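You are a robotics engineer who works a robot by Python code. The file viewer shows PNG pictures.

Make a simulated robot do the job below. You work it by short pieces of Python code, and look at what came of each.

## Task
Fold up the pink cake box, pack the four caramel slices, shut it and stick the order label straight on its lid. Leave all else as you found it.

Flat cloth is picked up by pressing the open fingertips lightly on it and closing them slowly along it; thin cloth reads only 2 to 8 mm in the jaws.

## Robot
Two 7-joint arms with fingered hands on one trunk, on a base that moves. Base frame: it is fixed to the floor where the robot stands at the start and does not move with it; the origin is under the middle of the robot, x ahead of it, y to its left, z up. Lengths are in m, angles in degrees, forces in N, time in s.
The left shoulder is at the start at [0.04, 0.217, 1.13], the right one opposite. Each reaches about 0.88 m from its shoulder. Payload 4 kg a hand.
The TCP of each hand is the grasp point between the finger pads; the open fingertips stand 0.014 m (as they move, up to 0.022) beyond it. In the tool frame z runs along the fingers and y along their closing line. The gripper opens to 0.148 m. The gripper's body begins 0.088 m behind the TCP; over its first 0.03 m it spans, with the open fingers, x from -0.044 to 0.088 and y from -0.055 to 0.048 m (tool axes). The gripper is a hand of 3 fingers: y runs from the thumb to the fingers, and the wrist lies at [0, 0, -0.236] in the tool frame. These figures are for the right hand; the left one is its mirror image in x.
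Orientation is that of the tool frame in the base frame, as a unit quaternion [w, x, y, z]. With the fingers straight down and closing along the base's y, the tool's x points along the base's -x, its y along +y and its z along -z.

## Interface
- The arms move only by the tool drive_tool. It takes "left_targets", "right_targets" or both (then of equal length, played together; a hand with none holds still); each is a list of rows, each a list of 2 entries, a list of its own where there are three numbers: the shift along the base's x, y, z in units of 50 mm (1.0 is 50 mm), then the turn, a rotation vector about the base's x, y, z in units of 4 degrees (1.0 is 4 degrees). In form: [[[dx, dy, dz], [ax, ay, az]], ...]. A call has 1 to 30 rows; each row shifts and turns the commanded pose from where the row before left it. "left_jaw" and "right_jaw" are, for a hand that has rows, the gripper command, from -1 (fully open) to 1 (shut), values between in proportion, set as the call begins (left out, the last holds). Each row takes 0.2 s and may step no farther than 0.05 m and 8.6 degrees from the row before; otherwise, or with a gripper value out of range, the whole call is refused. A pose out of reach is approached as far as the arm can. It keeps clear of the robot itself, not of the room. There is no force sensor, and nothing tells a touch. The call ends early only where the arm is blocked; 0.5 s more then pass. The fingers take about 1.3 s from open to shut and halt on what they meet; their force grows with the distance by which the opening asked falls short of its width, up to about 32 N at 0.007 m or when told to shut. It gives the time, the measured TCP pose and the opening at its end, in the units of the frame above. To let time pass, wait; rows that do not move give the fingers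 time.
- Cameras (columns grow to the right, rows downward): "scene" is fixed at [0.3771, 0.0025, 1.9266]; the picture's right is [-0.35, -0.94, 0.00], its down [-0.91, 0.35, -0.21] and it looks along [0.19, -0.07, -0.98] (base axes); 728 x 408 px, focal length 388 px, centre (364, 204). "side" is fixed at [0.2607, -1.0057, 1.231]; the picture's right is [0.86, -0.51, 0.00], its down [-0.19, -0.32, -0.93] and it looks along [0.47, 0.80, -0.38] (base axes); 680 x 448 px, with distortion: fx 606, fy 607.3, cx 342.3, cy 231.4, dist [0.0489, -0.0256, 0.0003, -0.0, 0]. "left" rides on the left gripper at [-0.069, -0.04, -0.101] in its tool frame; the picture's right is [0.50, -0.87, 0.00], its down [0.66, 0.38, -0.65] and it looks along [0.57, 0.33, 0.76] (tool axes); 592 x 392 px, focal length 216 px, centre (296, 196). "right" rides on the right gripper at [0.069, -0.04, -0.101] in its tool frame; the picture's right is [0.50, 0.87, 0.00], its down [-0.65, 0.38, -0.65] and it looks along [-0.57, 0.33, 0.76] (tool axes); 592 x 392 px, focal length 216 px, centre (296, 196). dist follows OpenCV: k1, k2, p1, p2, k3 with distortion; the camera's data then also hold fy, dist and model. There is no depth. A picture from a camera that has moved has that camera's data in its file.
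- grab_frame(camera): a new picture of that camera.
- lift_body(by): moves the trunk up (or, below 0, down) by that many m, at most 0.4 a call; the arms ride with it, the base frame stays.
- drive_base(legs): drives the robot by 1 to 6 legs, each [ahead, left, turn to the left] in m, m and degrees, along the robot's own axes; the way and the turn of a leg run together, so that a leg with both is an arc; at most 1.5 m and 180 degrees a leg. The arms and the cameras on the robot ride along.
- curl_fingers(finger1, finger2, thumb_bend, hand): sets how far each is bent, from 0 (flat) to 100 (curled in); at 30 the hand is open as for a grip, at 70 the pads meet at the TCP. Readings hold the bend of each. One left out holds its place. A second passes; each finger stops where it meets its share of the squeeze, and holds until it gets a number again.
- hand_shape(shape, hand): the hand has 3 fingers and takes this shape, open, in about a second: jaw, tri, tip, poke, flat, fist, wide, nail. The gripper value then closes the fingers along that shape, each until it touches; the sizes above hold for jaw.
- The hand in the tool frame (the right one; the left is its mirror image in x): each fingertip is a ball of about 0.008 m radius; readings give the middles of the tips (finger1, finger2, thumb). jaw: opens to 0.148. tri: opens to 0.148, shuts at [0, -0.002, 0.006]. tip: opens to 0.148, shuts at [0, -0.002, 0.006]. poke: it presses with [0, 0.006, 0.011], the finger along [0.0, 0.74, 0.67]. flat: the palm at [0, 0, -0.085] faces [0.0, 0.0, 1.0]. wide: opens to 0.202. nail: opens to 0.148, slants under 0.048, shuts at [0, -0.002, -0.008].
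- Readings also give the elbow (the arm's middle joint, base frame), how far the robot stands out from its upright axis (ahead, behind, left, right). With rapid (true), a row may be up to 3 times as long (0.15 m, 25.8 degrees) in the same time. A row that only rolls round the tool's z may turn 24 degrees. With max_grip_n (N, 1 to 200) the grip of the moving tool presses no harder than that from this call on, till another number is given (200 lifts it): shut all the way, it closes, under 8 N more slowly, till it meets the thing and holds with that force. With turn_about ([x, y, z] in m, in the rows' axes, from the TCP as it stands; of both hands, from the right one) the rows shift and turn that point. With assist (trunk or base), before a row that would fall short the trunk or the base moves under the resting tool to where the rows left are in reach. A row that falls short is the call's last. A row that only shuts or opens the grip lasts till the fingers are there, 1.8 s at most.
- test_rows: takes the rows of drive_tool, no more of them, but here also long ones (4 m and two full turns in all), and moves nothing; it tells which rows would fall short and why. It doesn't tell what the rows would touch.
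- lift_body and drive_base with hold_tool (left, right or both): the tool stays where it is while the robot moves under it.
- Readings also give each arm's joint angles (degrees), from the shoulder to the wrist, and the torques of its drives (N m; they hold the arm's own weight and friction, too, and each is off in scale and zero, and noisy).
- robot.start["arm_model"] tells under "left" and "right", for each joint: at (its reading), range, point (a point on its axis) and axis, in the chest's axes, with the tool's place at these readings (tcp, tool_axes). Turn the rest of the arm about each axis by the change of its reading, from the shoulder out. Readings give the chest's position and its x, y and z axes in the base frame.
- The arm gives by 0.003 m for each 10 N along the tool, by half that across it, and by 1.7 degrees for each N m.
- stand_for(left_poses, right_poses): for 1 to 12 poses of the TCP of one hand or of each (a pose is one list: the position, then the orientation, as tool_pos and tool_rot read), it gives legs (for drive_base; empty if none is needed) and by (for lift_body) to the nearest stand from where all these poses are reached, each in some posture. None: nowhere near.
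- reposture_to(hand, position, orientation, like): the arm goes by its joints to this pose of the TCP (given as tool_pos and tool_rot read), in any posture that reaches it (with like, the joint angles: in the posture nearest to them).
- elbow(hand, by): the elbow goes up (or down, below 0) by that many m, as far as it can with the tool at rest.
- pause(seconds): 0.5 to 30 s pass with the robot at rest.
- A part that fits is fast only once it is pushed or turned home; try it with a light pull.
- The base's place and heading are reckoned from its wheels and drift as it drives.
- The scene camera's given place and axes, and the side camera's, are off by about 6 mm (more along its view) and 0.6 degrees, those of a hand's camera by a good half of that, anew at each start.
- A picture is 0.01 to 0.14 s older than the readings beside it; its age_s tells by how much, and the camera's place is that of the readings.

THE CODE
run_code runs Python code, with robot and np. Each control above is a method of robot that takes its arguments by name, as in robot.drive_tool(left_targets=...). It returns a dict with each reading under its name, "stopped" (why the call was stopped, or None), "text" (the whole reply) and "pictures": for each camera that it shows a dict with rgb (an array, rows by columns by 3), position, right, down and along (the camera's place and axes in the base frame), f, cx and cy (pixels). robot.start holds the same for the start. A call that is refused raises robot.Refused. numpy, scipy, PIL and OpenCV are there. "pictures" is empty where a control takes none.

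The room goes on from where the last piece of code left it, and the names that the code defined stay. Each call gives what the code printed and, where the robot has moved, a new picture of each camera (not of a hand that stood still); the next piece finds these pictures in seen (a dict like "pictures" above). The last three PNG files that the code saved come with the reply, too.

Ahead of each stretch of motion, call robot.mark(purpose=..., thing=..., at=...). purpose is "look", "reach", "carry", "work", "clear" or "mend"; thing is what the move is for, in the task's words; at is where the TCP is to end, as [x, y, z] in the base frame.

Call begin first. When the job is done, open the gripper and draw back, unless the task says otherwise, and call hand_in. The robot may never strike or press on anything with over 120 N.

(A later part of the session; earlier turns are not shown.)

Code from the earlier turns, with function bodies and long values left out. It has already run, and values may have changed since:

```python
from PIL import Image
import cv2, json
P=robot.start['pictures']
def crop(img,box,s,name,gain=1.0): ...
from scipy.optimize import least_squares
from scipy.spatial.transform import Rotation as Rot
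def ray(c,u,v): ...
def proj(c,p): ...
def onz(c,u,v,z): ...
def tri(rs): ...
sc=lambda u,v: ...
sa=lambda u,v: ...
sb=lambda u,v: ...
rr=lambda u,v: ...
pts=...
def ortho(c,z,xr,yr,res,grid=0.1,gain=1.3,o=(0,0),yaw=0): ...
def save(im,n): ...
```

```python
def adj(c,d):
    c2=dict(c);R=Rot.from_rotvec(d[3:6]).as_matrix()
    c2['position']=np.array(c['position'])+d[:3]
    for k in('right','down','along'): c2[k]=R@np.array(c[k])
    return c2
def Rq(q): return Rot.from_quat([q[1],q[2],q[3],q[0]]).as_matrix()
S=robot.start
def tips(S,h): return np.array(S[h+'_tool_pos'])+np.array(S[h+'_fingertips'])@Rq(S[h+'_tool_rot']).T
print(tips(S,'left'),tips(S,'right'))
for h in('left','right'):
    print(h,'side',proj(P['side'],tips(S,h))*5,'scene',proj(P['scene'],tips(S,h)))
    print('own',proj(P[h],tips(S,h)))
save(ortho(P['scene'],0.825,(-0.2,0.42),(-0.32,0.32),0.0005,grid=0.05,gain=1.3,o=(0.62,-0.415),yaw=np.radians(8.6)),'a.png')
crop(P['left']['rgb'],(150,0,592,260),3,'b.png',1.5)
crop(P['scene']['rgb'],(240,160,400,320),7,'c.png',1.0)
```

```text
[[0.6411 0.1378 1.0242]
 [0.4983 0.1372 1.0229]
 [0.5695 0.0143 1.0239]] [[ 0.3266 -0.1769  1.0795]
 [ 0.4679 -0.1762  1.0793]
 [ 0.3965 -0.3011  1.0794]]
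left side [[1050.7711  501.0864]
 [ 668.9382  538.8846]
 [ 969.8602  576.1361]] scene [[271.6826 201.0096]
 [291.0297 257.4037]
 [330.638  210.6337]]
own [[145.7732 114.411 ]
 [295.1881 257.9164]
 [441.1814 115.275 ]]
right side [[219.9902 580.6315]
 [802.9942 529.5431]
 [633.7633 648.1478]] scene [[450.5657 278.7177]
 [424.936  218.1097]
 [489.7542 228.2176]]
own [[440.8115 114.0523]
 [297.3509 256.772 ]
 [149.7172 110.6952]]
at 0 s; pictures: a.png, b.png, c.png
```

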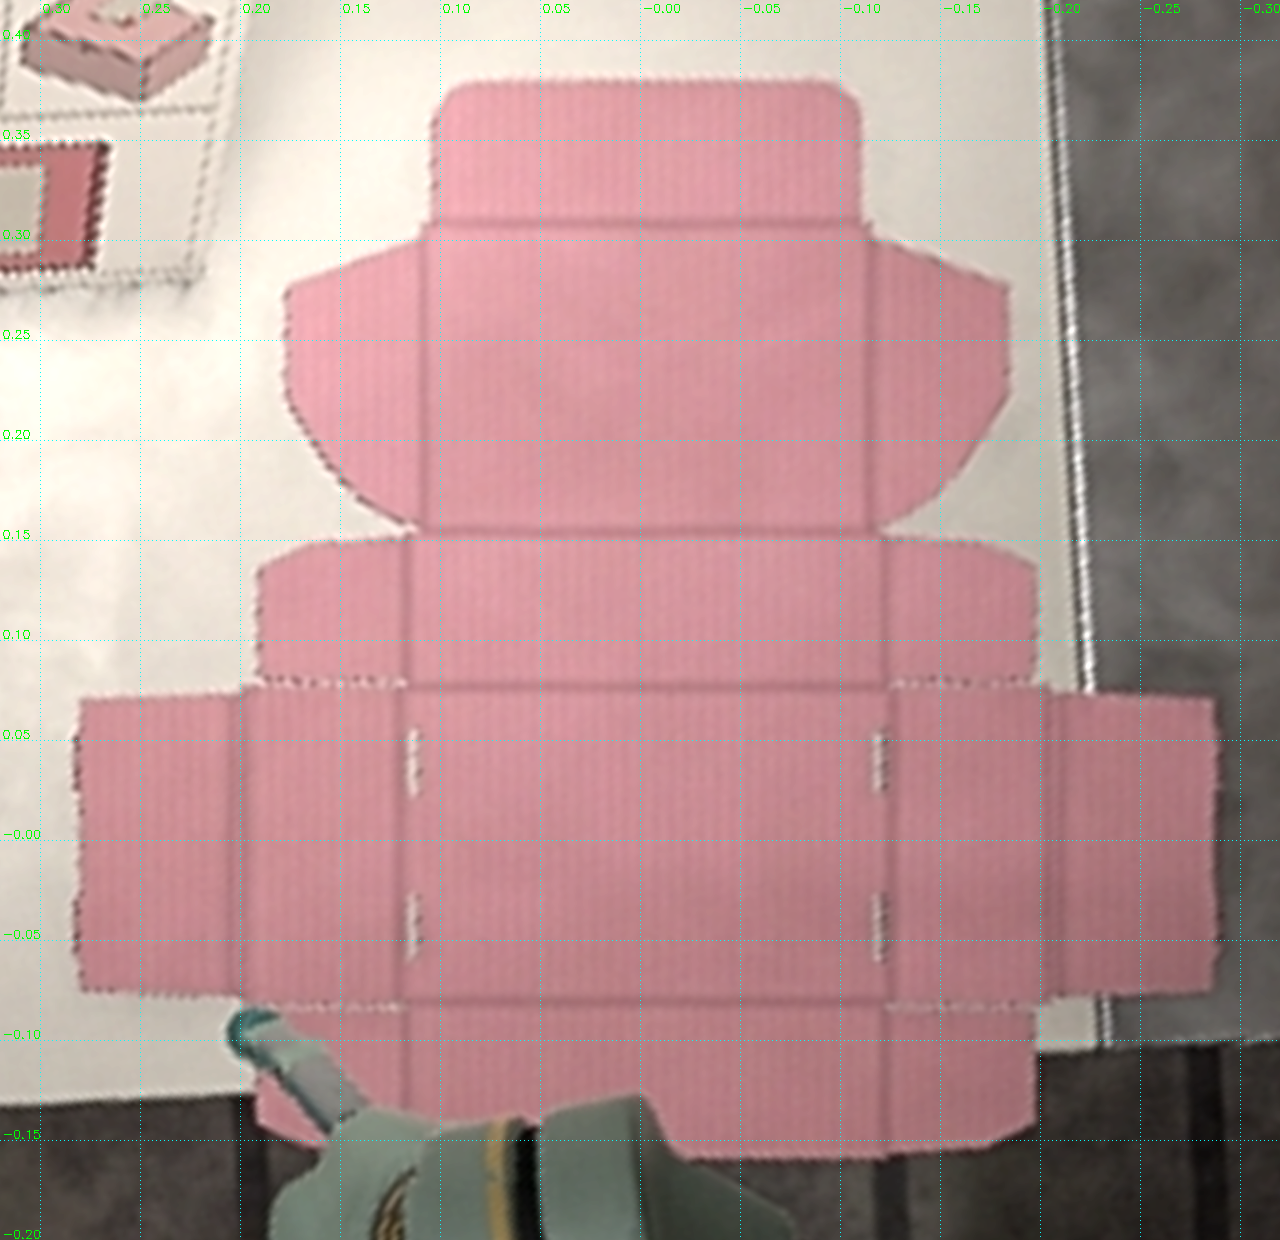

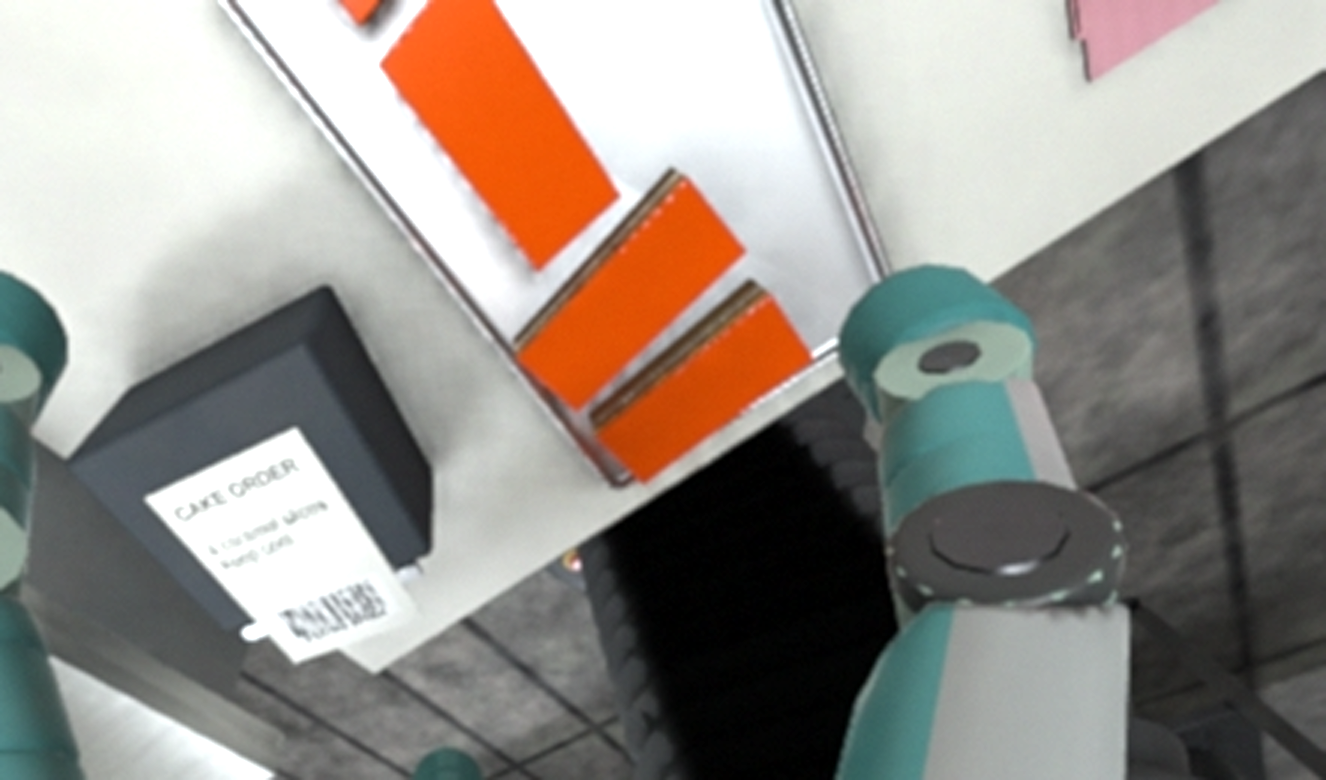

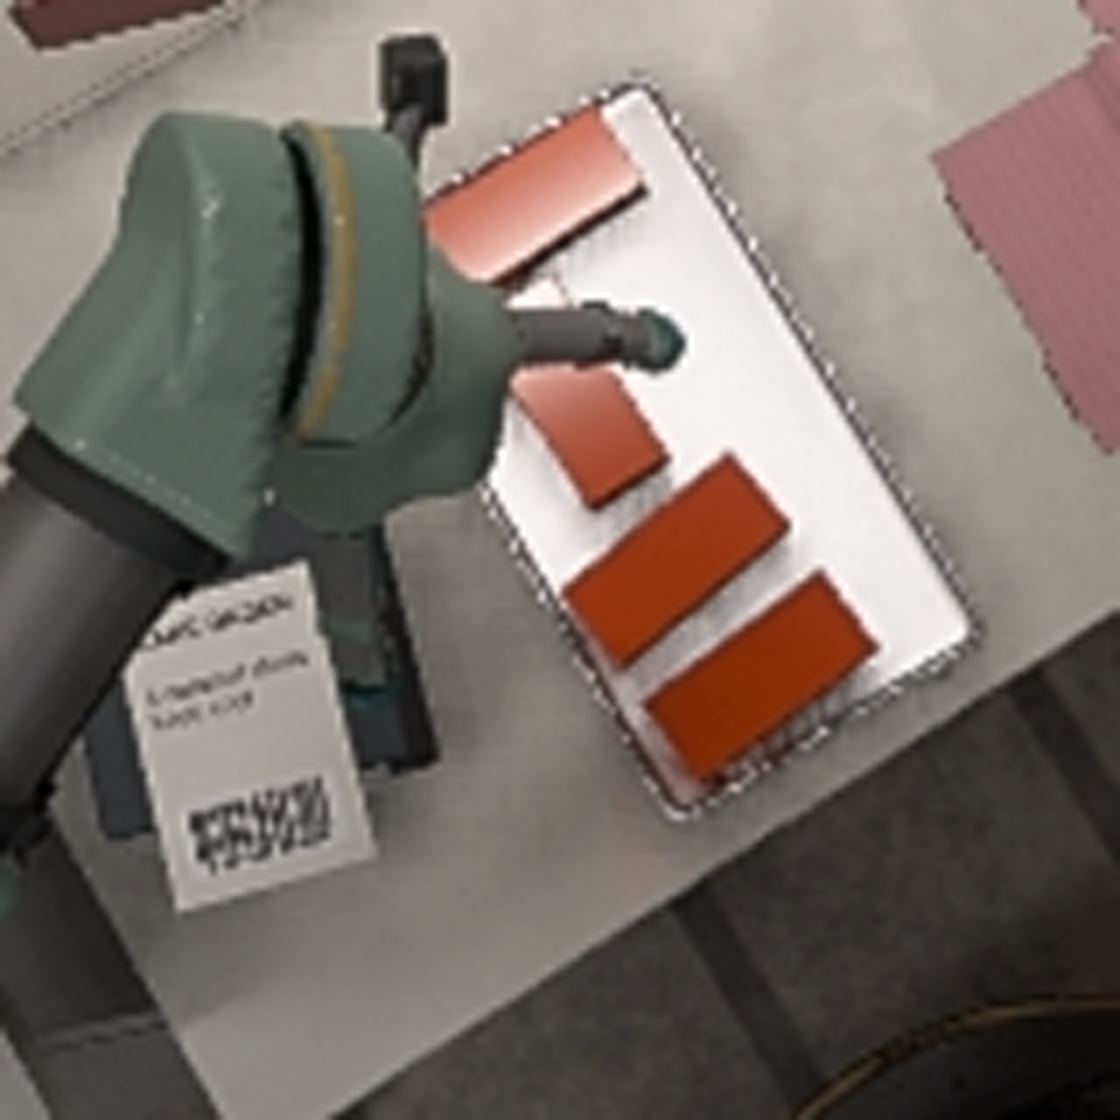

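```python
lb=lambda u,v:(150+u/3,v/3)
s7=lambda u,v:(240+u/7,160+v/7)
sd=lambda u,v:(u/5,v/5)
pts['L_in_F']['left']=lb(1090,81)
flat=list(pts.keys())
pts2=dict(pts)
pts2.update({
's1_a':dict(scene=s7(878,648),left=lb(812,358),side=sd(762,1152)),
's1_b':dict(scene=s7(823,570),left=lb(768,294),side=sd(866,1117)),
's1_c':dict(scene=s7(644,707),left=lb(596,432),side=sd(732,1056)),
's1_d':dict(scene=s7(699,783),left=lb(642,484),side=sd(625,1088)),
's2_a':dict(scene=s7(791,524),left=lb(746,251),side=sd(920,1103)),
's2_b':dict(scene=s7(729,452),left=lb(688,178),side=sd(1012,1068)),
's2_c':dict(scene=s7(562,596),left=lb(518,357),side=sd(862,1016)),
's2_d':dict(scene=s7(622,667),left=lb(577,411),side=sd(770,1046)),
's3_a':dict(scene=s7(668,458),left=lb(620,196),side=sd(1003,1052)),
's3_d':dict(scene=s7(594,508),left=lb(538,271),side=sd(948,1022)),
'lab_FL':dict(scene=s7(178,913),left=lb(295,663),side=sd(549,817)),
'lab_FR':dict(scene=s7(376,856),left=lb(417,617),side=sd(576,869)),
'lab_BR':dict(scene=s7(305,560),left=lb(296,427),side=sd(881,830)),
'lab_BL':dict(left=lb(144,498),side=sd(842,783)),
})
known=[(tips(S,'left')[0],'side',sd(1064,492)),(tips(S,'left')[1],'side',sd(680,528)),(tips(S,'left')[2],'side',sd(984,563)),
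(tips(S,'right')[0],'side',sd(221,565)),(tips(S,'right')[1],'side',sd(819,513)),(tips(S,'right')[2],'side',sd(645,630)),
(tips(S,'left')[2],'scene',s7(660,341)),(tips(S,'right')[1],'scene',sc(385,932))]
names=list(pts2);cams=['scene','side','left','right']
X0=np.array([tri([ray(P[c],*uv) for c,uv in pts2[k].items()])[0] for k in names])
def res(x):
    D=x[:24].reshape(4,6);zt=x[24];X=x[25:].reshape(-1,3);r=[]
    C={c:adj(P[c],D[i]) for i,c in enumerate(cams)}
    for k,p in zip(names,X):
        for c,uv in pts2[k].items(): r+=list((proj(C[c],p)[0]-uv)/0.5)
        if k in flat: r.append((p[2]-zt)/0.0003)
    for p,c,uv in known: r+=list((proj(C[c],p)[0]-uv)/1.0)
    for i,c in enumerate(cams):
        s=1 if i<2 else 0.55
        r+=list(D[i,:3]/(0.005*s))+list(D[i,3:]/(np.radians(0.45)*s))
    return np.array(r)
sol=least_squares(res,np.r_[np.zeros(24),0.825,X0.ravel()],loss='soft_l1')
D=sol.x[:24].reshape(4,6);print(D[:,:3],np.degrees(D[:,3:]),sol.x[24],np.sqrt(np.mean(sol.fun**2)))
cov=np.linalg.inv(sol.jac.T@sol.jac);print('sd z',np.sqrt(cov[24,24]),np.sqrt(np.diag(cov))[25:28])
XW=dict(zip(names,sol.x[25:].reshape(-1,3)))
for k in names: print(k,XW[k])
```

```text
[[-0.0002  0.002  -0.0014]
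 [ 0.0002  0.0013 -0.0028]
 [ 0.0002  0.0019 -0.0026]
 [ 0.0026 -0.      0.0011]] [[ 0.1891 -0.0149  0.2113]
 [-0.0272  0.2532  0.1998]
 [ 0.1066 -0.0024 -0.0599]
 [-0.0318 -0.069   0.0061]] 0.8200497440676477 0.5234864202260048
sd z 0.001440242447535994 [0.0012 0.0018 0.0015]
base_FL [ 0.5226 -0.3052  0.82  ]
base_BL [ 0.6818 -0.2822  0.8201]
base_FR [ 0.5588 -0.5439  0.82  ]
base_BR [ 0.719  -0.5189  0.82  ]
L_in_F [ 0.5043 -0.1437  0.82  ]
L_in_B [ 0.6483 -0.1217  0.8201]
R_in_B [ 0.7358 -0.6824  0.82  ]
lidflapL [ 0.8672 -0.1921  0.82  ]
lidflapR [ 0.9243 -0.5491  0.82  ]
lid_hL [ 0.7596 -0.2768  0.82  ]
lid_hR [ 0.7934 -0.5007  0.8201]
lid_fL [ 0.9087 -0.255   0.8201]
lid_fR [ 0.9449 -0.4746  0.82  ]
slotLF [ 0.561  -0.3036  0.8201]
slotLB [ 0.6436 -0.2905  0.8201]
slotRF [ 0.5965 -0.5348  0.8201]
slotRB [ 0.679  -0.5217  0.8201]
earFL [ 0.4531 -0.2402  0.82  ]
earBR [ 0.7871 -0.5843  0.82  ]
s1_a [ 0.4622 -0.0285  0.8453]
s1_b [ 0.4996 -0.0174  0.8463]
s1_c [0.4758 0.0661 0.8463]
s1_d [0.4368 0.0565 0.8451]
s2_a [ 0.5204 -0.0132  0.846 ]
s2_b [0.5567 0.     0.8477]
s2_c [0.5272 0.0824 0.8473]
s2_d [0.4905 0.0698 0.8464]
s3_a [0.5626 0.0233 0.8452]
s3_d [0.5543 0.0606 0.8467]
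lab_FL [0.4562 0.251  0.8932]
lab_FR [0.4513 0.1779 0.8915]
lab_BR [0.5641 0.1655 0.8935]
lab_BL [0.57   0.2416 0.8937]
at 0 s; pictures: none, as the robot has not moved
```

```python
CAL={c:D[i].copy() for i,c in enumerate(cams)}
AM=robot.start['arm_model']
def rotm(a,t):
    a=np.asarray(a,float);a=a/np.linalg.norm(a);K=np.array([[0,-a[2],a[1]],[a[2],0,-a[0]],[-a[1],a[0],0]])
    return np.eye(3)+np.sin(t)*K+(1-np.cos(t))*K@K
def fk(h,q,full=False):
    m=AM[h];R=np.eye(3);t=np.zeros(3);ps=[];ax=[]
    for i in range(7):
        p=np.array(m['point'][i]);a=np.array(m['axis'][i])
        ps.append(R@p+t);ax.append(R@a)
        Ri=rotm(a,np.radians(q[i]-m['at'][i]))
        t=R@(p-Ri@p)+t;R=R@Ri
    tcp=R@np.array(m['tcp'])+t;Rt=R@np.array(m['tool_axes']).T
    return (tcp,Rt,np.array(ps),np.array(ax)) if full else (tcp,Rt)
def ik(h,p,R,q0,it=60):
    rg=np.array(AM[h]['range']);q=np.array(q0,float)
    for k in range(it):
        t,Rt,ps,ax=fk(h,q,True)
        e=np.r_[p-t,0.25*Rot.from_matrix(R@Rt.T).as_rotvec()]
        if np.linalg.norm(e)<3e-4: break
        J=np.r_[np.cross(ax,t-ps).T,0.25*ax.T]
        w=np.ones(7)
        for _ in range(2):
            Jw=J*w;dq=w*(Jw.T@np.linalg.solve(Jw@Jw.T+4e-4*np.eye(6),e))
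            w=np.where(((q<=rg[:,0]+3.01)&(dq<0))|((q>=rg[:,1]-3.01)&(dq>0)),0,w)
        dq=np.degrees(dq);dq*=min(1,15/max(abs(dq).max(),1e-9))
        q=np.clip(q+dq,rg[:,0]+3,rg[:,1]-3)
    return q,np.linalg.norm(e)
for h in('left','right'):
    t,Rt,ps,ax=fk(h,AM[h]['at'],True);print(np.linalg.norm(ps[3]-ps[1]),np.linalg.norm(ps[5]-ps[3]),np.linalg.norm(t-ps[5]))
    for j4 in(2,20,90,144):
        q=list(AM[h]['at']);q[3]=j4;t,Rt,ps,ax=fk(h,q,True);print(j4,np.linalg.norm(ps[5]-ps[1]))
BO=np.mean([XW[k] for k in('base_FL','base_BL','base_FR','base_BR')],0);BY=np.arctan2(*(XW['lid_fL']+XW['lid_fR']-XW['base_FL']-XW['base_FR'])[[1,0]])
print(BO,np.degrees(BY))
crop(robot.grab_frame(camera='scene')['pictures']['scene']['rgb'],(320,200,700,408),3,'a.png',2.2)
crop(P['right']['rgb'],(300,0,592,260),4,'b.png',2.5)
```

```text
0.3665407617168928 0.2794340172563104 0.23570943977702716
2 0.6440701780832717
20 0.6439685923319165
90 0.501110478032636
144 0.26911705332243085
0.3665093450377493 0.2794560609469761 0.2356085736979875
2 0.6440702738483502
20 0.6439494369147424
90 0.5010218618726402
144 0.26899144297112587
[ 0.6205 -0.4126  0.82  ] 8.798879346469022
at 0 s; pictures: a.png, b.png
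```

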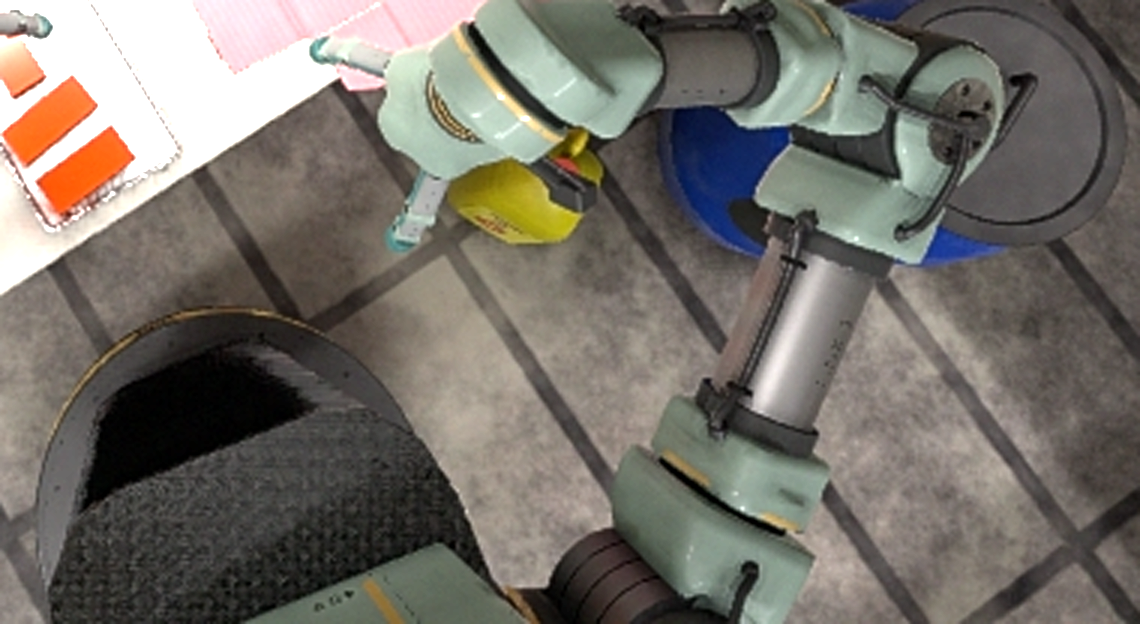

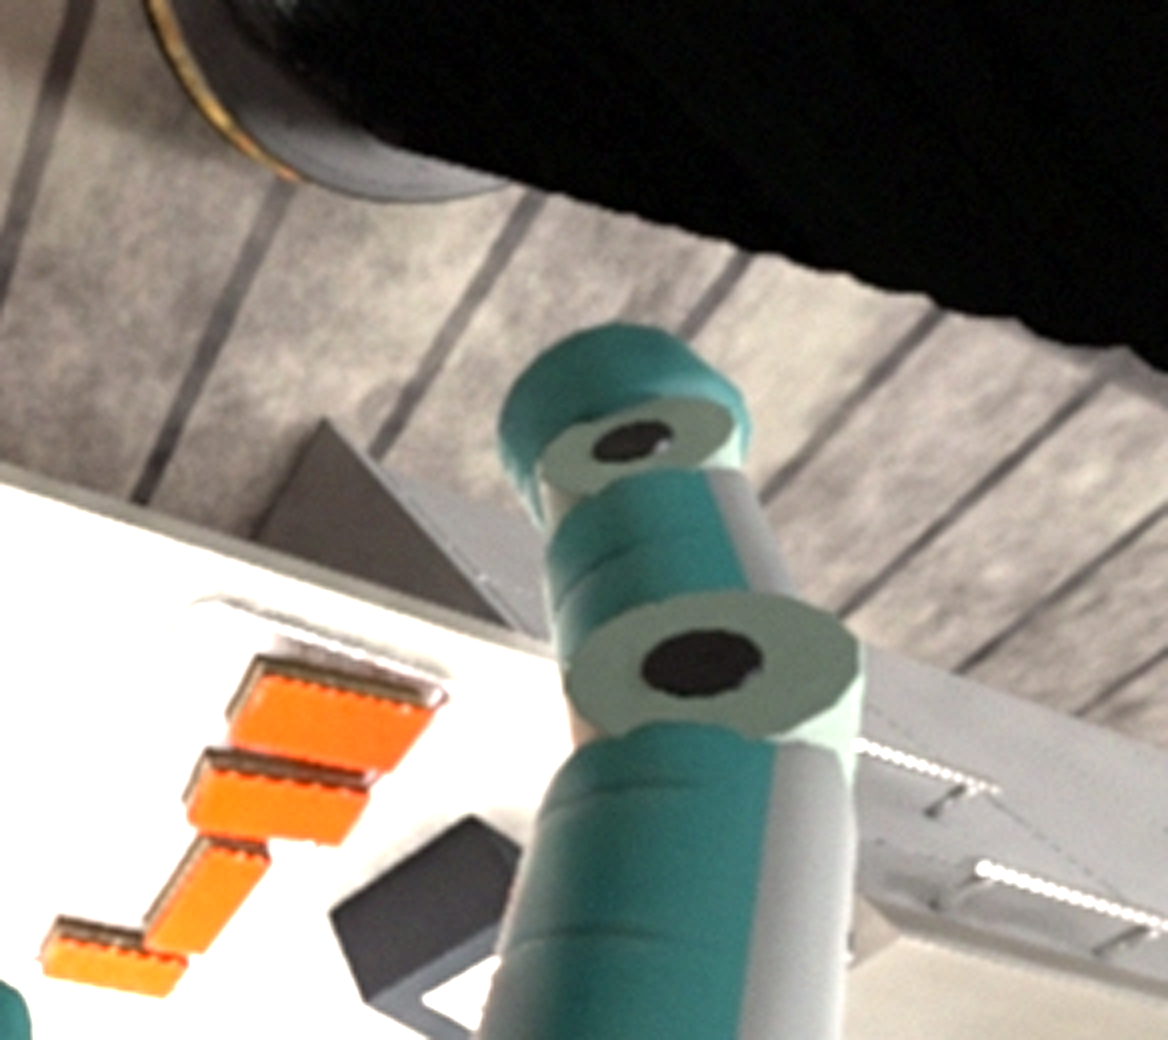

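```python
Cs=adj(P['side'],CAL['side'])
def inplane(h,idx,uv,off):
    R=Rq(S[h+'_tool_rot']);p=np.array(S[h+'_tool_pos']);t=np.array(S[h+'_fingertips'][idx]);e=np.r_[t[:2],0]/np.linalg.norm(t[:2])
    n=R@np.cross([0,0,1],e);o,d=ray(Cs,*uv)
    if n@d>0:n=-n
    s=((p+off*n-o)@n)/(d@n);q=R.T@(o+s*d-p);return q@e,q[2],n@d
for uv,off in(((819,443),.008),((773,321),.009),((645,170),0),((819,513),0)): print('R f2',inplane('right',1,sd(*uv),off))
for uv,off in(((213,489),.008),((240,360),.009),((221,565),0)): print('R f1',inplane('right',0,sd(*uv),off))
for uv,off in(((1070,441),.008),((1042,359),.009),((960,258),0),((1064,492),0)): print('L f1',inplane('left',0,sd(*uv),off))
for uv,off in(((680,472),.008),((699,382),.009),((775,265),0)): print('L f2',inplane('left',1,sd(*uv),off))
print('tip width',(860-777)/5/606*np.dot(tips(S,'right')[1]-Cs['position'],Cs['along']),(696-596)/5/606*np.dot(tips(S,'right')[2]-Cs['position'],Cs['along']))
print('wrist',np.linalg.norm(onz(P['scene'],*s7(290,130),1.3)-[0.57,0.096,1.3]))
for k,uv in dict(bottle0=(449,195),b1=(470,222),b2=(500,241),b3=(560,240)).items():
    u,v=320+uv[0]/3,200+uv[1]/3
    print(k,[onz(P['scene'],u,v,z)[:2] for z in(0,0.1,0.2)])
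```

```text
R f2 (np.float64(0.07878141113869525), np.float64(-0.013360923258252999), np.float64(-0.7007007214115406))
R f2 (np.float64(0.06695968792643335), np.float64(-0.045530840843912346), np.float64(-0.7105145797115762))
R f2 (np.float64(0.04023526790626244), np.float64(-0.08325942650812745), np.float64(-0.7345784343412272))
R f2 (np.float64(0.08376236974801438), np.float64(0.006305734991149947), np.float64(-0.7000360481463231))
R f1 (np.float64(0.07886100173966545), np.float64(-0.013732681598443985), np.float64(-0.8874298110209655))
R f1 (np.float64(0.0662263160893635), np.float64(-0.04384285197914761), np.float64(-0.8975137699308026))
R f1 (np.float64(0.08442886905169104), np.float64(0.0059667413703674566), np.float64(-0.8834948061066392))
L f1 (np.float64(0.0791249484574608), np.float64(-0.013629698160859016), np.float64(-0.651763815176307))
L f1 (np.float64(0.06648707684292682), np.float64(-0.04526035631080405), np.float64(-0.6588259951296007))
L f1 (np.float64(0.03807585499639477), np.float64(-0.08313470004472312), np.float64(-0.6772161114293249))
L f1 (np.float64(0.08234455807228003), np.float64(0.006608281502644031), np.float64(-0.6525204273688112))
L f2 (np.float64(0.07789200649944791), np.float64(-0.014302116768694084), np.float64(-0.9398208365062803))
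L f2 (np.float64(0.06669680780937508), np.float64(-0.045567634146998603), np.float64(-0.9460930300143194))
L f2 (np.float64(0.037849482117478), np.float64(-0.08404850843093326), np.float64(-0.9571861162247471))
tip width 0.022321935101200726 0.02249840180797015
wrist 0.03411237004077668
bottle0 [array([ 0.29  , -0.5195]), array([ 0.2945, -0.4924]), array([ 0.299 , -0.4653])]
b1 [array([ 0.238 , -0.5339]), array([ 0.2452, -0.506 ]), array([ 0.2524, -0.4782])]
b2 [array([ 0.193, -0.567]), array([ 0.2025, -0.5374]), array([ 0.2121, -0.5079])]
b3 [array([ 0.16  , -0.6588]), array([ 0.1712, -0.6245]), array([ 0.1825, -0.5902])]
at 0 s; pictures: none, as the robot has not moved
```

```python
robot.mark(purpose='reach',thing='pink cake box',at=[0.446,-0.48,1.086])
ST=robot.drive_base(legs=[[0.081,-0.227,-5]])
print(ST['text'])
```

```text
clock: 2.3
left_tool_pos: [0.6476, -0.1924, 1.0293]
left_tool_rot: [-0.001, 0.043, 0.999, 0.002]
left_opening: 0.1482
left_shape: jaw
left_bend: [30.0, 30.0, 30.0]
left_fingertips: [[-0.0713, 0.0414, 0.005], [0.0715, 0.0408, 0.0063], [0.0003, -0.0821, 0.0053]]
left_joint angles: [110.8, 18.1, -101.3, 72.9, -106.4, 111.6, -73.2]
left_joint torques: [19.8, 0.6, 5.96, -1.55, 0.1, -0.29, 0.01]
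left_elbow: [0.4727, 0.0329, 1.2508]
right_tool_pos: [0.4469, -0.4917, 1.0861]
right_tool_rot: [-0.001, 0.044, 0.999, 0.002]
right_opening: 0.148
right_shape: jaw
right_bend: [30.0, 30.0, 30.0]
right_fingertips: [[0.0702, 0.0414, 0.0062], [-0.0711, 0.0421, 0.0064], [0.0003, -0.0828, 0.0063]]
right_joint angles: [107.9, 46.4, -74.8, 115.5, -119.9, 140.4, 110.7]
right_joint torques: [14.05, -1.23, 5.89, -0.23, 0.03, 0.18, 0.01]
right_elbow: [0.3263, -0.723, 1.2193]
trunk travel left (down, up): [-0.3, 0.206]
robot x, y, heading: [0.0737, -0.2387, -5.1]
stands out: [0.665, 0.276, 0.374, 0.534]
chest position: [0.076, -0.2395, 1.1285]
chest axes: [[0.9961, -0.0876, -0.0052], [0.0877, 0.9961, 0.002], [0.005, -0.0025, 1.0]]
at 2 s; pictures: scene, right, left, side
```

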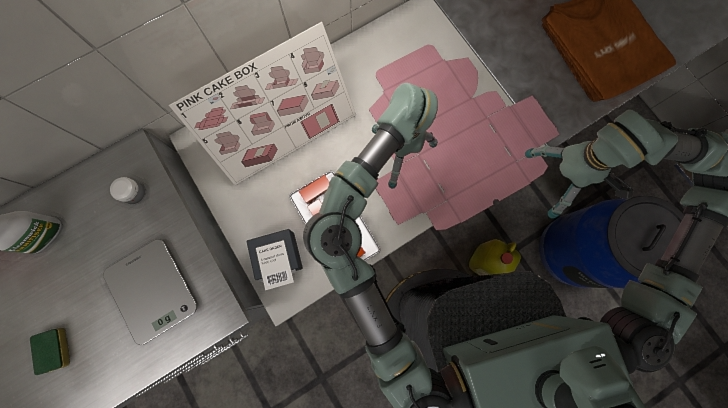

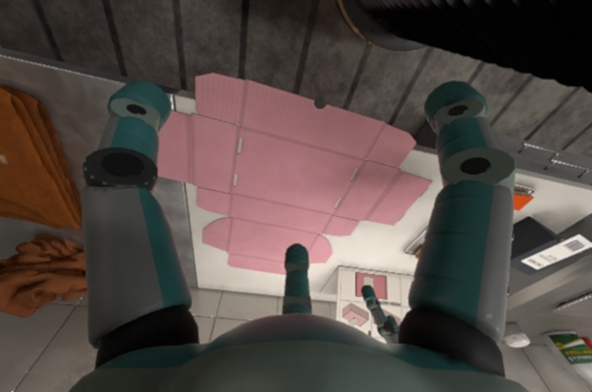

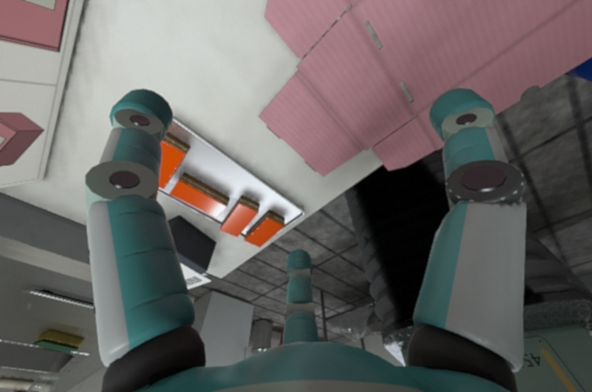

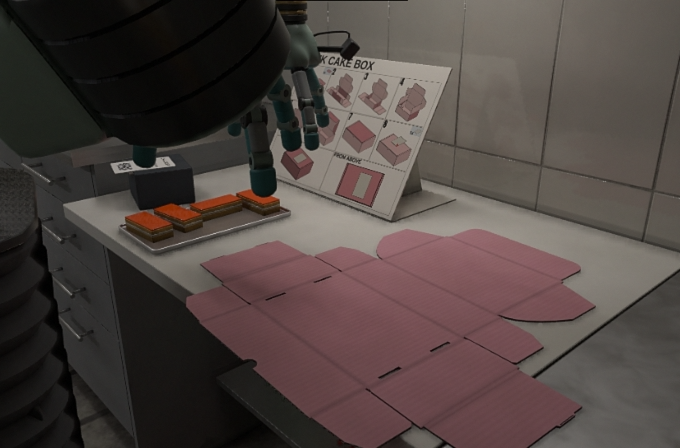

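```python
def camR(c): return np.array([c['right'],c['down'],c['along']]).T
CALL={c:np.r_[camR(P[c]).T@CAL[c][:3],camR(P[c]).T@CAL[c][3:]] for c in cams}
def cal(name,c):
    R=camR(c);d=CALL[name];return adj(c,np.r_[R@d[:3],R@d[3:]])
W2,L2,H=0.079,0.1235,0.079
def T(R=np.eye(3),t=(0,0,0)):
    M=np.eye(4);M[:3,:3]=R;M[:3,3]=t;return M
def hinge(p,a,deg):
    R=rotm(a,np.radians(deg));p=np.array([p[0],p[1],0.0]);return T(R,p-R@p)
def panels(B):
    g=lambda k:B.get(k,0.)
    M0=T(rotm([0,0,1],np.radians(B['yaw'])),[B['x'],B['y'],B['z']])@hinge([W2,0],[0,1,0],g('tilt'))
    out={}
    def add(n,M,poly): 
        q=np.array([[a,b,0,1] for a,b in poly])@M.T;out[n]=(q[:,:3],M,np.array(poly))
    add('base',M0,[(-W2,-L2),(W2,-L2),(W2,L2),(-W2,L2)])
    e=0.120
    MF=M0@hinge([-W2,0],[0,1,0],g('F'));add('F',MF,[(-W2,-e),(-W2,e),(-W2-H,e),(-W2-H,-e)])
    MB=M0@hinge([W2,0],[0,-1,0],g('B'));add('B',MB,[(W2,-e),(W2,e),(W2+H,e),(W2+H,-e)])
    u1=W2+H;u2=u1+0.154;l=0.1125
    ML=MB@hinge([u1,0],[0,-1,0],g('lid'));add('lid',ML,[(u1,-l),(u1,l),(u2,l),(u2,-l)])
    add('tuck',ML@hinge([u2,0],[0,-1,0],g('tuck')),[(u2,-.1075),(u2,.1075),(u2+.055,.106),(u2+.068,.100),(u2+.073,.088),(u2+.073,-.088),(u2+.068,-.100),(u2+.055,-.106)])
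    for s,n in((1,'L'),(-1,'R')):
        for su,M,w in((-1,MF,'F'),(1,MB,'B')):
            add('e'+w+n,M@hinge([0,s*e],[s,0,0],g('e'+w+n)),[(su*a,s*b) for a,b in[(W2+.003,e),(W2+.003,e+.075),(W2+.060,e+.075),(W2+.073,e+.05),(W2+H-.003,e)]])
        add('f'+n,ML@hinge([0,s*l],[s,0,0],g('f'+n)),[(a,s*b) for a,b in[(u1+.003,l),(u1+.012,l+.022),(u1+.028,l+.042),(u1+.05,l+.058),(u1+.072,l+.070),(u1+.124,l+.070),(u2-.006,l)]])
        v1=L2+.077;v2=v1+.007;v3=v2+.0775
        Mo=M0@hinge([0,s*L2],[s,0,0],g('o'+n));add('o'+n,Mo,[(-W2,s*L2),(W2,s*L2),(W2,s*v1),(-W2,s*v1)])
        Ms=Mo@hinge([0,s*v1],[s,0,0],g('i'+n)/2)
        Mi=Ms@hinge([0,s*v2],[s,0,0],g('i'+n)/2);add('i'+n,Mi,[(-.076,s*v2),(.076,s*v2),(.073,s*v3),(-.073,s*v3)])
    return out
BX=dict(x=BO[0],y=BO[1],z=0.820,yaw=8.7)
def overlay(name,c,B=None,box=None,s=2,gain=1.4,extra=None,only=None):
    c=cal(name,c);img=c['rgb'];hh,ww=img.shape[:2]
    x0,y0,x1,y1=box or (0,0,ww,hh)
    im=cv2.resize(img[y0:y1,x0:x1],None,fx=s,fy=s,interpolation=cv2.INTER_CUBIC)
    im=np.clip(im.astype(float)*gain,0,255).astype(np.uint8).copy()
    def px(p): return ((proj(c,p)-[x0,y0])*s-0.5)
    if B:
        for n,(q,M,poly) in panels(B).items():
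            if only and n not in only: continue
            for a,b in zip(q,np.roll(q,-1,0)):
                pp=np.linspace(a,b,max(2,int(np.linalg.norm(a-b)/0.003)));pp=pp[(pp-c['position'])@c['along']>0.02]
                if len(pp):
                    for u,v in px(pp):
                        if 0<=u<im.shape[1] and 0<=v<im.shape[0]: cv2.circle(im,(int(round(u)),int(round(v))),1,(0,255,0),-1)
    if extra is not None:
        for u,v in px(extra): cv2.drawMarker(im,(int(round(u)),int(round(v))),(255,255,0),0,9,1)
    return im
save(overlay('right',seen['right'],BX,(140,50,460,290),4),'a.png')
save(overlay('left',seen['left'],BX,(240,0,592,200),4),'b.png')
```

```text
at 2 s; pictures: a.png, b.png
```

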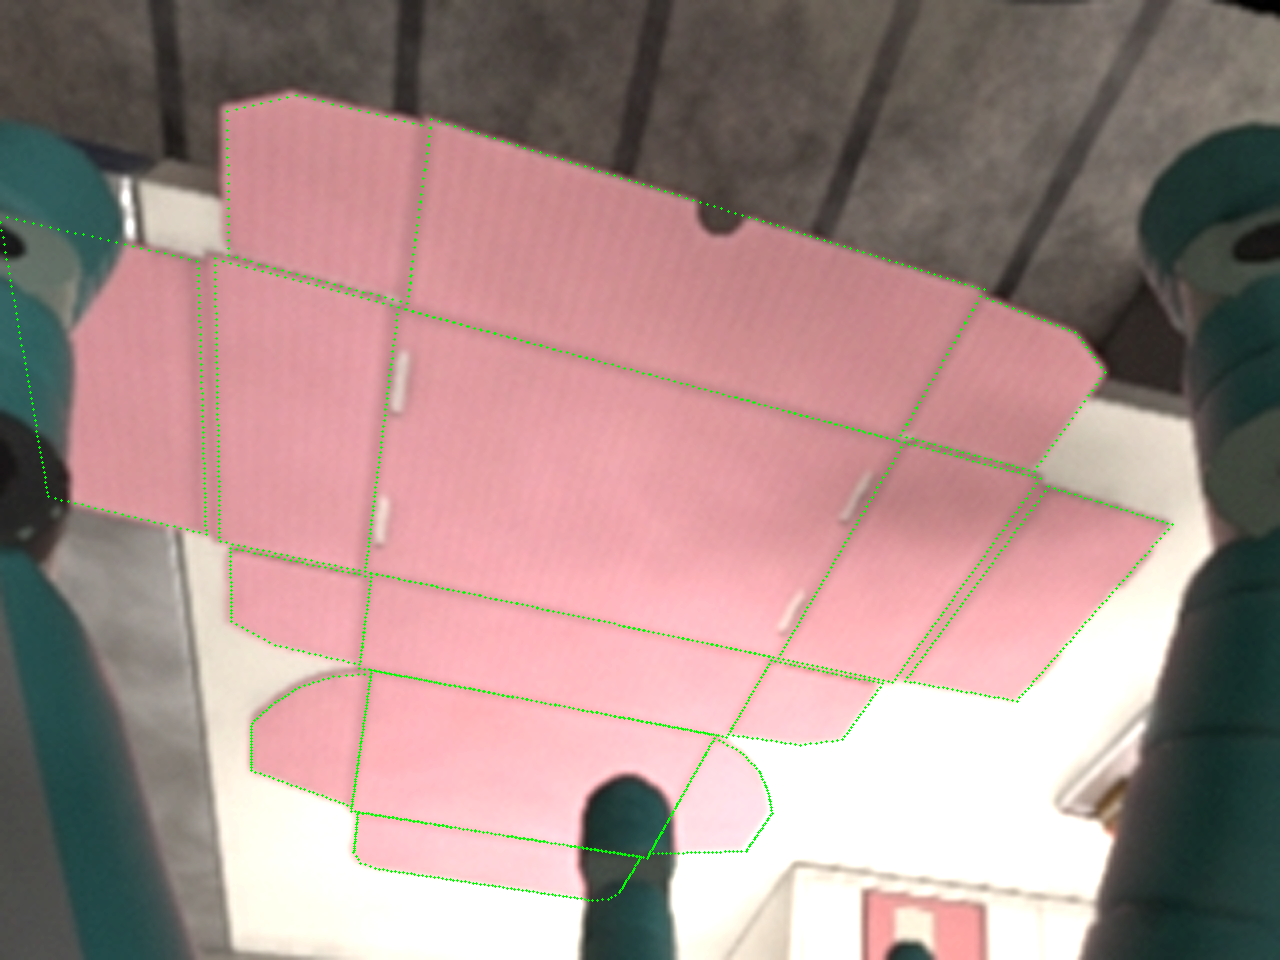

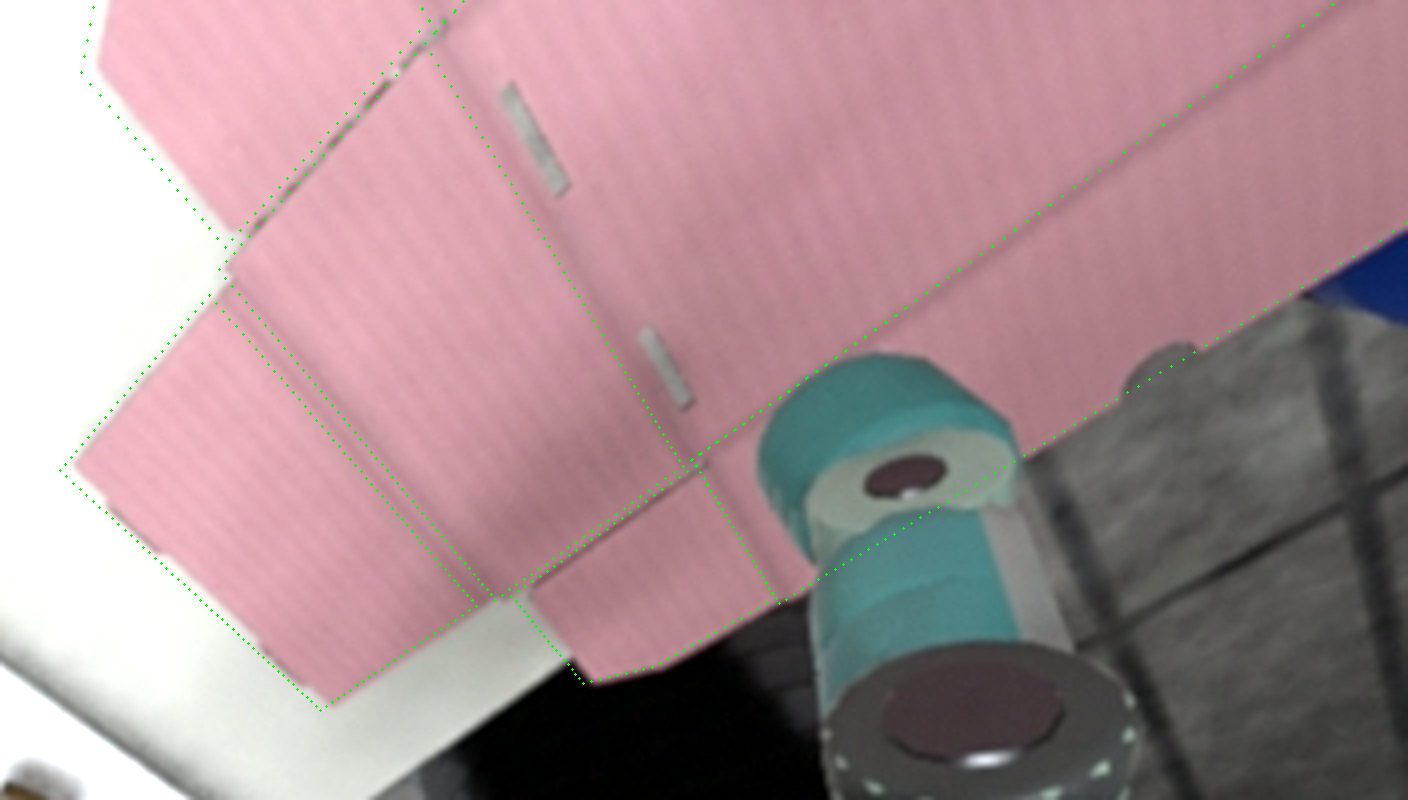

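```python
from scipy.spatial.transform import Slerp
def unit(v): v=np.array(v,float);return v/np.linalg.norm(v)
def bM(B): return rotm([0,0,1],np.radians(B['yaw'])),np.array([B['x'],B['y'],B['z']])
def bw(p,B=None): R,t=bM(B or BX);return np.array(p,float)@R.T+t
def wb(p,B=None): R,t=bM(B or BX);return (np.array(p,float)-t)@R
def bd(v,B=None): return bM(B or BX)[0]@np.array(v,float)
def dirv(az,dn): az,dn=np.radians([az,dn]);return np.array([np.cos(az)*np.cos(dn),np.sin(az)*np.cos(dn),-np.sin(dn)])
def EF(h,f):
    s=1 if h=='right' else -1
    return {'f1':np.array([s*.866,.5,0]),'f2':np.array([-s*.866,.5,0]),'th':np.array([0,-1.,0]),'cam':np.array([s*.866,-.5,0])}[f]
def ori(h,d,f,e):
    d=unit(d);e=np.array(e,float);e=unit(e-d*(e@d));a=unit(EF(h,f));z=np.array([0,0,1.])
    return np.array([e,np.cross(d,e),d]).T@np.array([a,np.cross(z,a),z])
def tipl(h,f,r=0.082): return unit(EF(h,f))*r+[0,0,0.006]
def jawv(r): return float(np.clip(1-2*(2*(r-0.008))/0.148,-1,1))
def meas(h,S=None): S=S or ST;return np.array(S[h+'_tool_pos']),Rq(S[h+'_tool_rot'])
CMD={h:meas(h) for h in('left','right')}
def ang(A,B): return np.degrees(Rot.from_matrix(A@B.T).magnitude())
def resample(start,wps,v=0.035,w=7.5,n=None,smooth=True,ease=True):
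    ps=np.array([start[0]]+[p for p,R in wps]);Rs=Rot.from_matrix([start[1]]+[R for p,R in wps])
    seg=np.array([max(np.linalg.norm(ps[i+1]-ps[i])/v,np.degrees((Rs[i+1]*Rs[i].inv()).magnitude())/w,1e-4) for i in range(len(wps))])
    s=np.r_[0,np.cumsum(seg)];N=n or max(1,int(np.ceil(s[-1]))+(1 if ease and s[-1]>2 else 0))
    wt=np.ones(N)
    if ease and N>3: wt[0]=0.55;wt[-1]=0.45
    t=np.minimum(np.cumsum(wt)/wt.sum()*s[-1],s[-1])
    pp=np.array([np.interp(t,s,ps[:,k]) for k in range(3)]).T;RR=Slerp(s,Rs)(t).as_matrix()
    if smooth and N>3:
        q=np.r_[[ps[0]],pp];pp[:-1]=0.25*q[:-2]+0.5*q[1:-1]+0.25*q[2:]
    return list(zip(pp,RR))
def torows(start,poses):
    rows=[];p0,R0=start
    for p,R in poses:
        rows.append([[float(x) for x in(p-p0)/0.05],[float(x) for x in np.degrees(Rot.from_matrix(R@R0.T).as_rotvec())/4]]);p0,R0=p,R
    return rows
def status(S=None):
    S=S or ST
    print('t',S['clock'],'stopped:',S['stopped'])
    for h in('left','right'):
        p,R=meas(h,S);print(h,'pos',p,'err mm',np.round((p-CMD[h][0])*1000,1),'deg %.1f'%ang(R,CMD[h][1]),'open',S[h+'_opening'],'bend',S[h+'_bend'],'\n   q',S[h+'_joint angles'],'tq',S[h+'_joint torques'],'\n   tips(box)',np.round(wb(tips(S,h)),4).tolist())
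LOG=[]
def play(left=None,right=None,lj=None,rj=None,**kw):
    global ST
    tr={h:list(t) for h,t in(('left',left),('right',right)) if t}
    N=max(len(t) for t in tr.values())
    for h in tr: tr[h]+=[tr[h][-1]]*(N-len(tr[h]))
    nch=int(np.ceil(N/30));per=int(np.ceil(N/nch))
    for i in range(0,N,per):
        a=dict(kw)
        for h in tr: a[h+'_targets']=torows(CMD[h],tr[h][i:i+per])
        if lj is not None and i==0:a['left_jaw']=lj
        if rj is not None and i==0:a['right_jaw']=rj
        ST=robot.drive_tool(**a);LOG.append({k:v for k,v in ST.items() if k!='pictures'})
        for h in tr: CMD[h]=tr[h][i:i+per][-1]
        if ST['stopped']:
            print('STOPPED',ST['text'][:600]);return False
    return True
def test(left=None,right=None,show=True):
    a={}
    N=max(len(t) for t in(left,right) if t)
    for h,t in(('left',left),('right',right)):
        if t:
            t=list(t)+[t[-1]]*(N-len(t))
            if N>30: t=[t[int(round(i))] for i in np.linspace(N/30-1,N-1,30)]
            a[h+'_targets']=torows(CMD[h],t)
    r=robot.test_rows(**a)
    if show: print(r['text'])
    return r
def mid(h,fs,r): return np.mean([tipl(h,f,r) for f in fs],0)
def place(pt,R,loc): return (np.array(pt)-R@loc,R)
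B0=dict(BX);B0['x']+=0.0;B0['y']-=0.001
# left: thumb+f2 or f1+f2 near; camera far-left
dL=dirv(-12,65)
for f in('f1','th'):
    R=ori('left',dL,f,dirv(-12,0));print(f,'cam dir',R@EF('left','cam'),ang(R,CMD['left'][1]))
RL=ori('left',dL,'th',dirv(-12,0)) if (ori('left',dL,'th',dirv(-12,0))@EF('left','cam'))[1]>0 else ori('left',dL,'f1',dirv(-12,0))
test(left=[place(bw([0.118,0.03,0.009],B0),RL,mid('left',['f2','f1'],0.04))])
```

```text
f1 cam dir [ 0.2632 -0.9413  0.2113] 44.51134400515387
th cam dir [0.6233 0.7529 0.2113] 86.03811211773991
every row is in reach
left fingertips at the last pose, as now bent (base frame): [[0.727, -0.29, 0.821], [0.697, -0.429, 0.821], [0.821, -0.383, 0.874]]
at 2 s; pictures: scene, side
```

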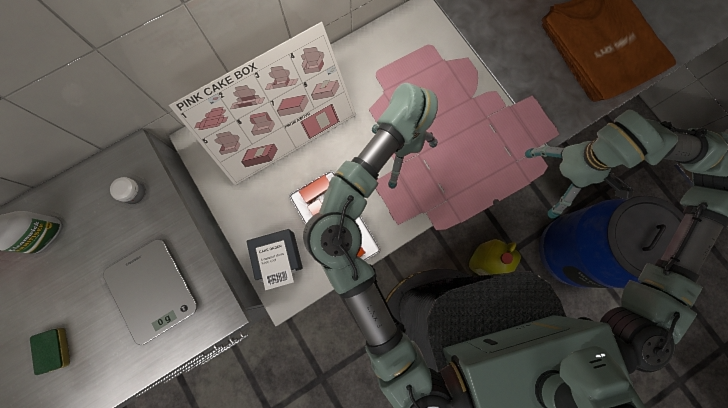

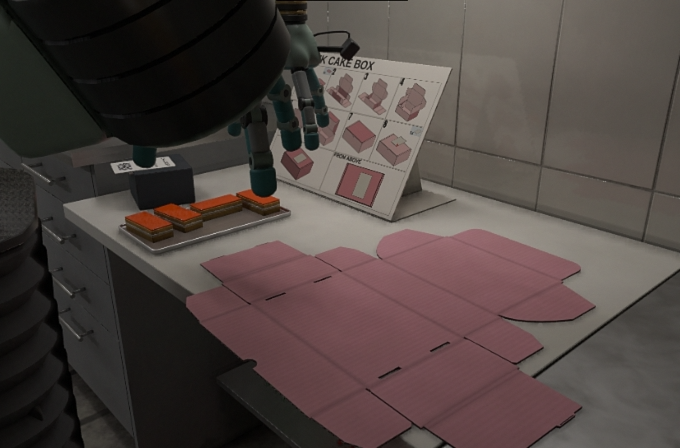

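```python
RL=ori('left',dirv(0,65),'th',dirv(0,0))
locL=mid('left',['f2','f1'],0.04)
pL=place(bw([0.116,0.03,0.0115],B0),RL,locL)
wp=[(pL[0]+[-0.01,0.02,0.05],RL),pL]
tr=resample(CMD['left'],wp)
robot.mark(purpose='reach',thing='pink cake box, back wall (hold it down)',at=list(pL[0]))
play(left=tr,lj=jawv(0.04));status();print(ST['left_fingertips'])
```

```text
t 6.1 stopped: None
left pos [ 0.7457 -0.3659  0.8468] err mm [-0.5  0.5  1.4] deg 0.4 open 0.0624 bend [53.0, 53.0, 53.0] 
   q [84.4, -8.9, -93.7, 45.2, -139.6, 85.8, 39.2] tq [18.37, -1.02, 3.53, 0.13, -0.13, -0.44, -0.02] 
   tips(box) [[0.1223, 0.0648, 0.0144], [0.1112, -0.0039, 0.0139], [0.1685, 0.021, 0.0381]]
right pos [ 0.4467 -0.4904  1.0859] err mm [-0.2  1.3 -0.2] deg 0.2 open 0.148 bend [30.0, 30.0, 30.0] 
   q [107.9, 46.3, -74.7, 115.5, -119.9, 140.4, 110.7] tq [13.51, -1.67, 5.01, -1.76, -0.11, 0.04, -0.09] 
   tips(box) [[-0.2421, 0.0061, 0.2598], [-0.1046, -0.0265, 0.2596], [-0.2034, -0.131, 0.2594]]
[[-0.0358, 0.0182, 0.0054], [0.0338, 0.0185, 0.0054], [0.0002, -0.0394, 0.0058]]
at 6 s; pictures: scene, left, side
```

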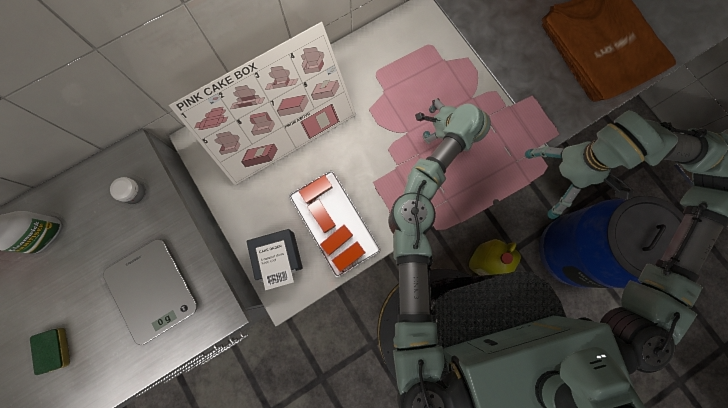

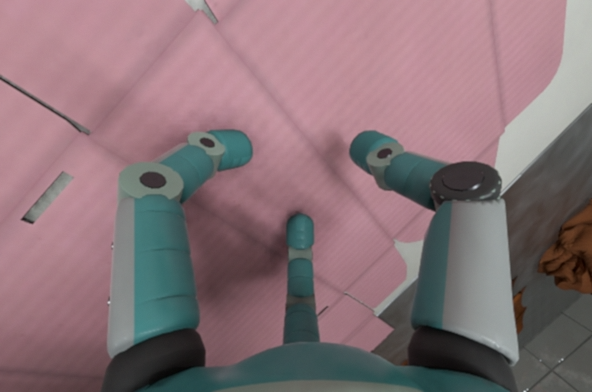

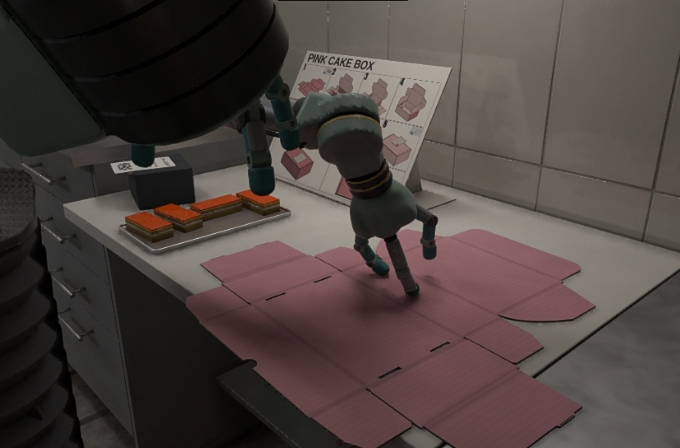

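```python
def fplane(h,idx,uv,off,S=None,pic=None):
    S=S or ST;p,R=meas(h,S);t=np.array(S[h+'_fingertips'][idx]);e=unit(EF(h,['f1','f2','th'][idx]))
    n=R@np.cross([0,0,1],e);o,d=ray(cal(h,pic or seen[h]),*uv)
    if n@d>0:n=-n
    s=((p+off*n-o)@n)/(d@n);q=R.T@(o+s*d-p);return np.array([q@e,q[2]])
print(fplane('left',0,(153,180),.0095),fplane('left',0,(207,143),.0085),fplane('left',0,(235,149),0))
print(fplane('left',2,(464,181),.0095),fplane('left',2,(385,153),.0085),fplane('left',2,(366,148),0))
save(overlay('left',seen['left'],B0,None,2.2,extra=tips(ST,'left')),'a.png')
save(overlay('side',seen['side'],B0,(320,200,480,330),6,gain=2,extra=tips(ST,'left')),'b.png')
```

```text
[ 0.0608 -0.0427] [ 0.054  -0.0093] [0.0422 0.0097]
[ 0.0622 -0.044 ] [ 0.0475 -0.0122] [0.0419 0.0113]
at 6 s; pictures: a.png, b.png
```

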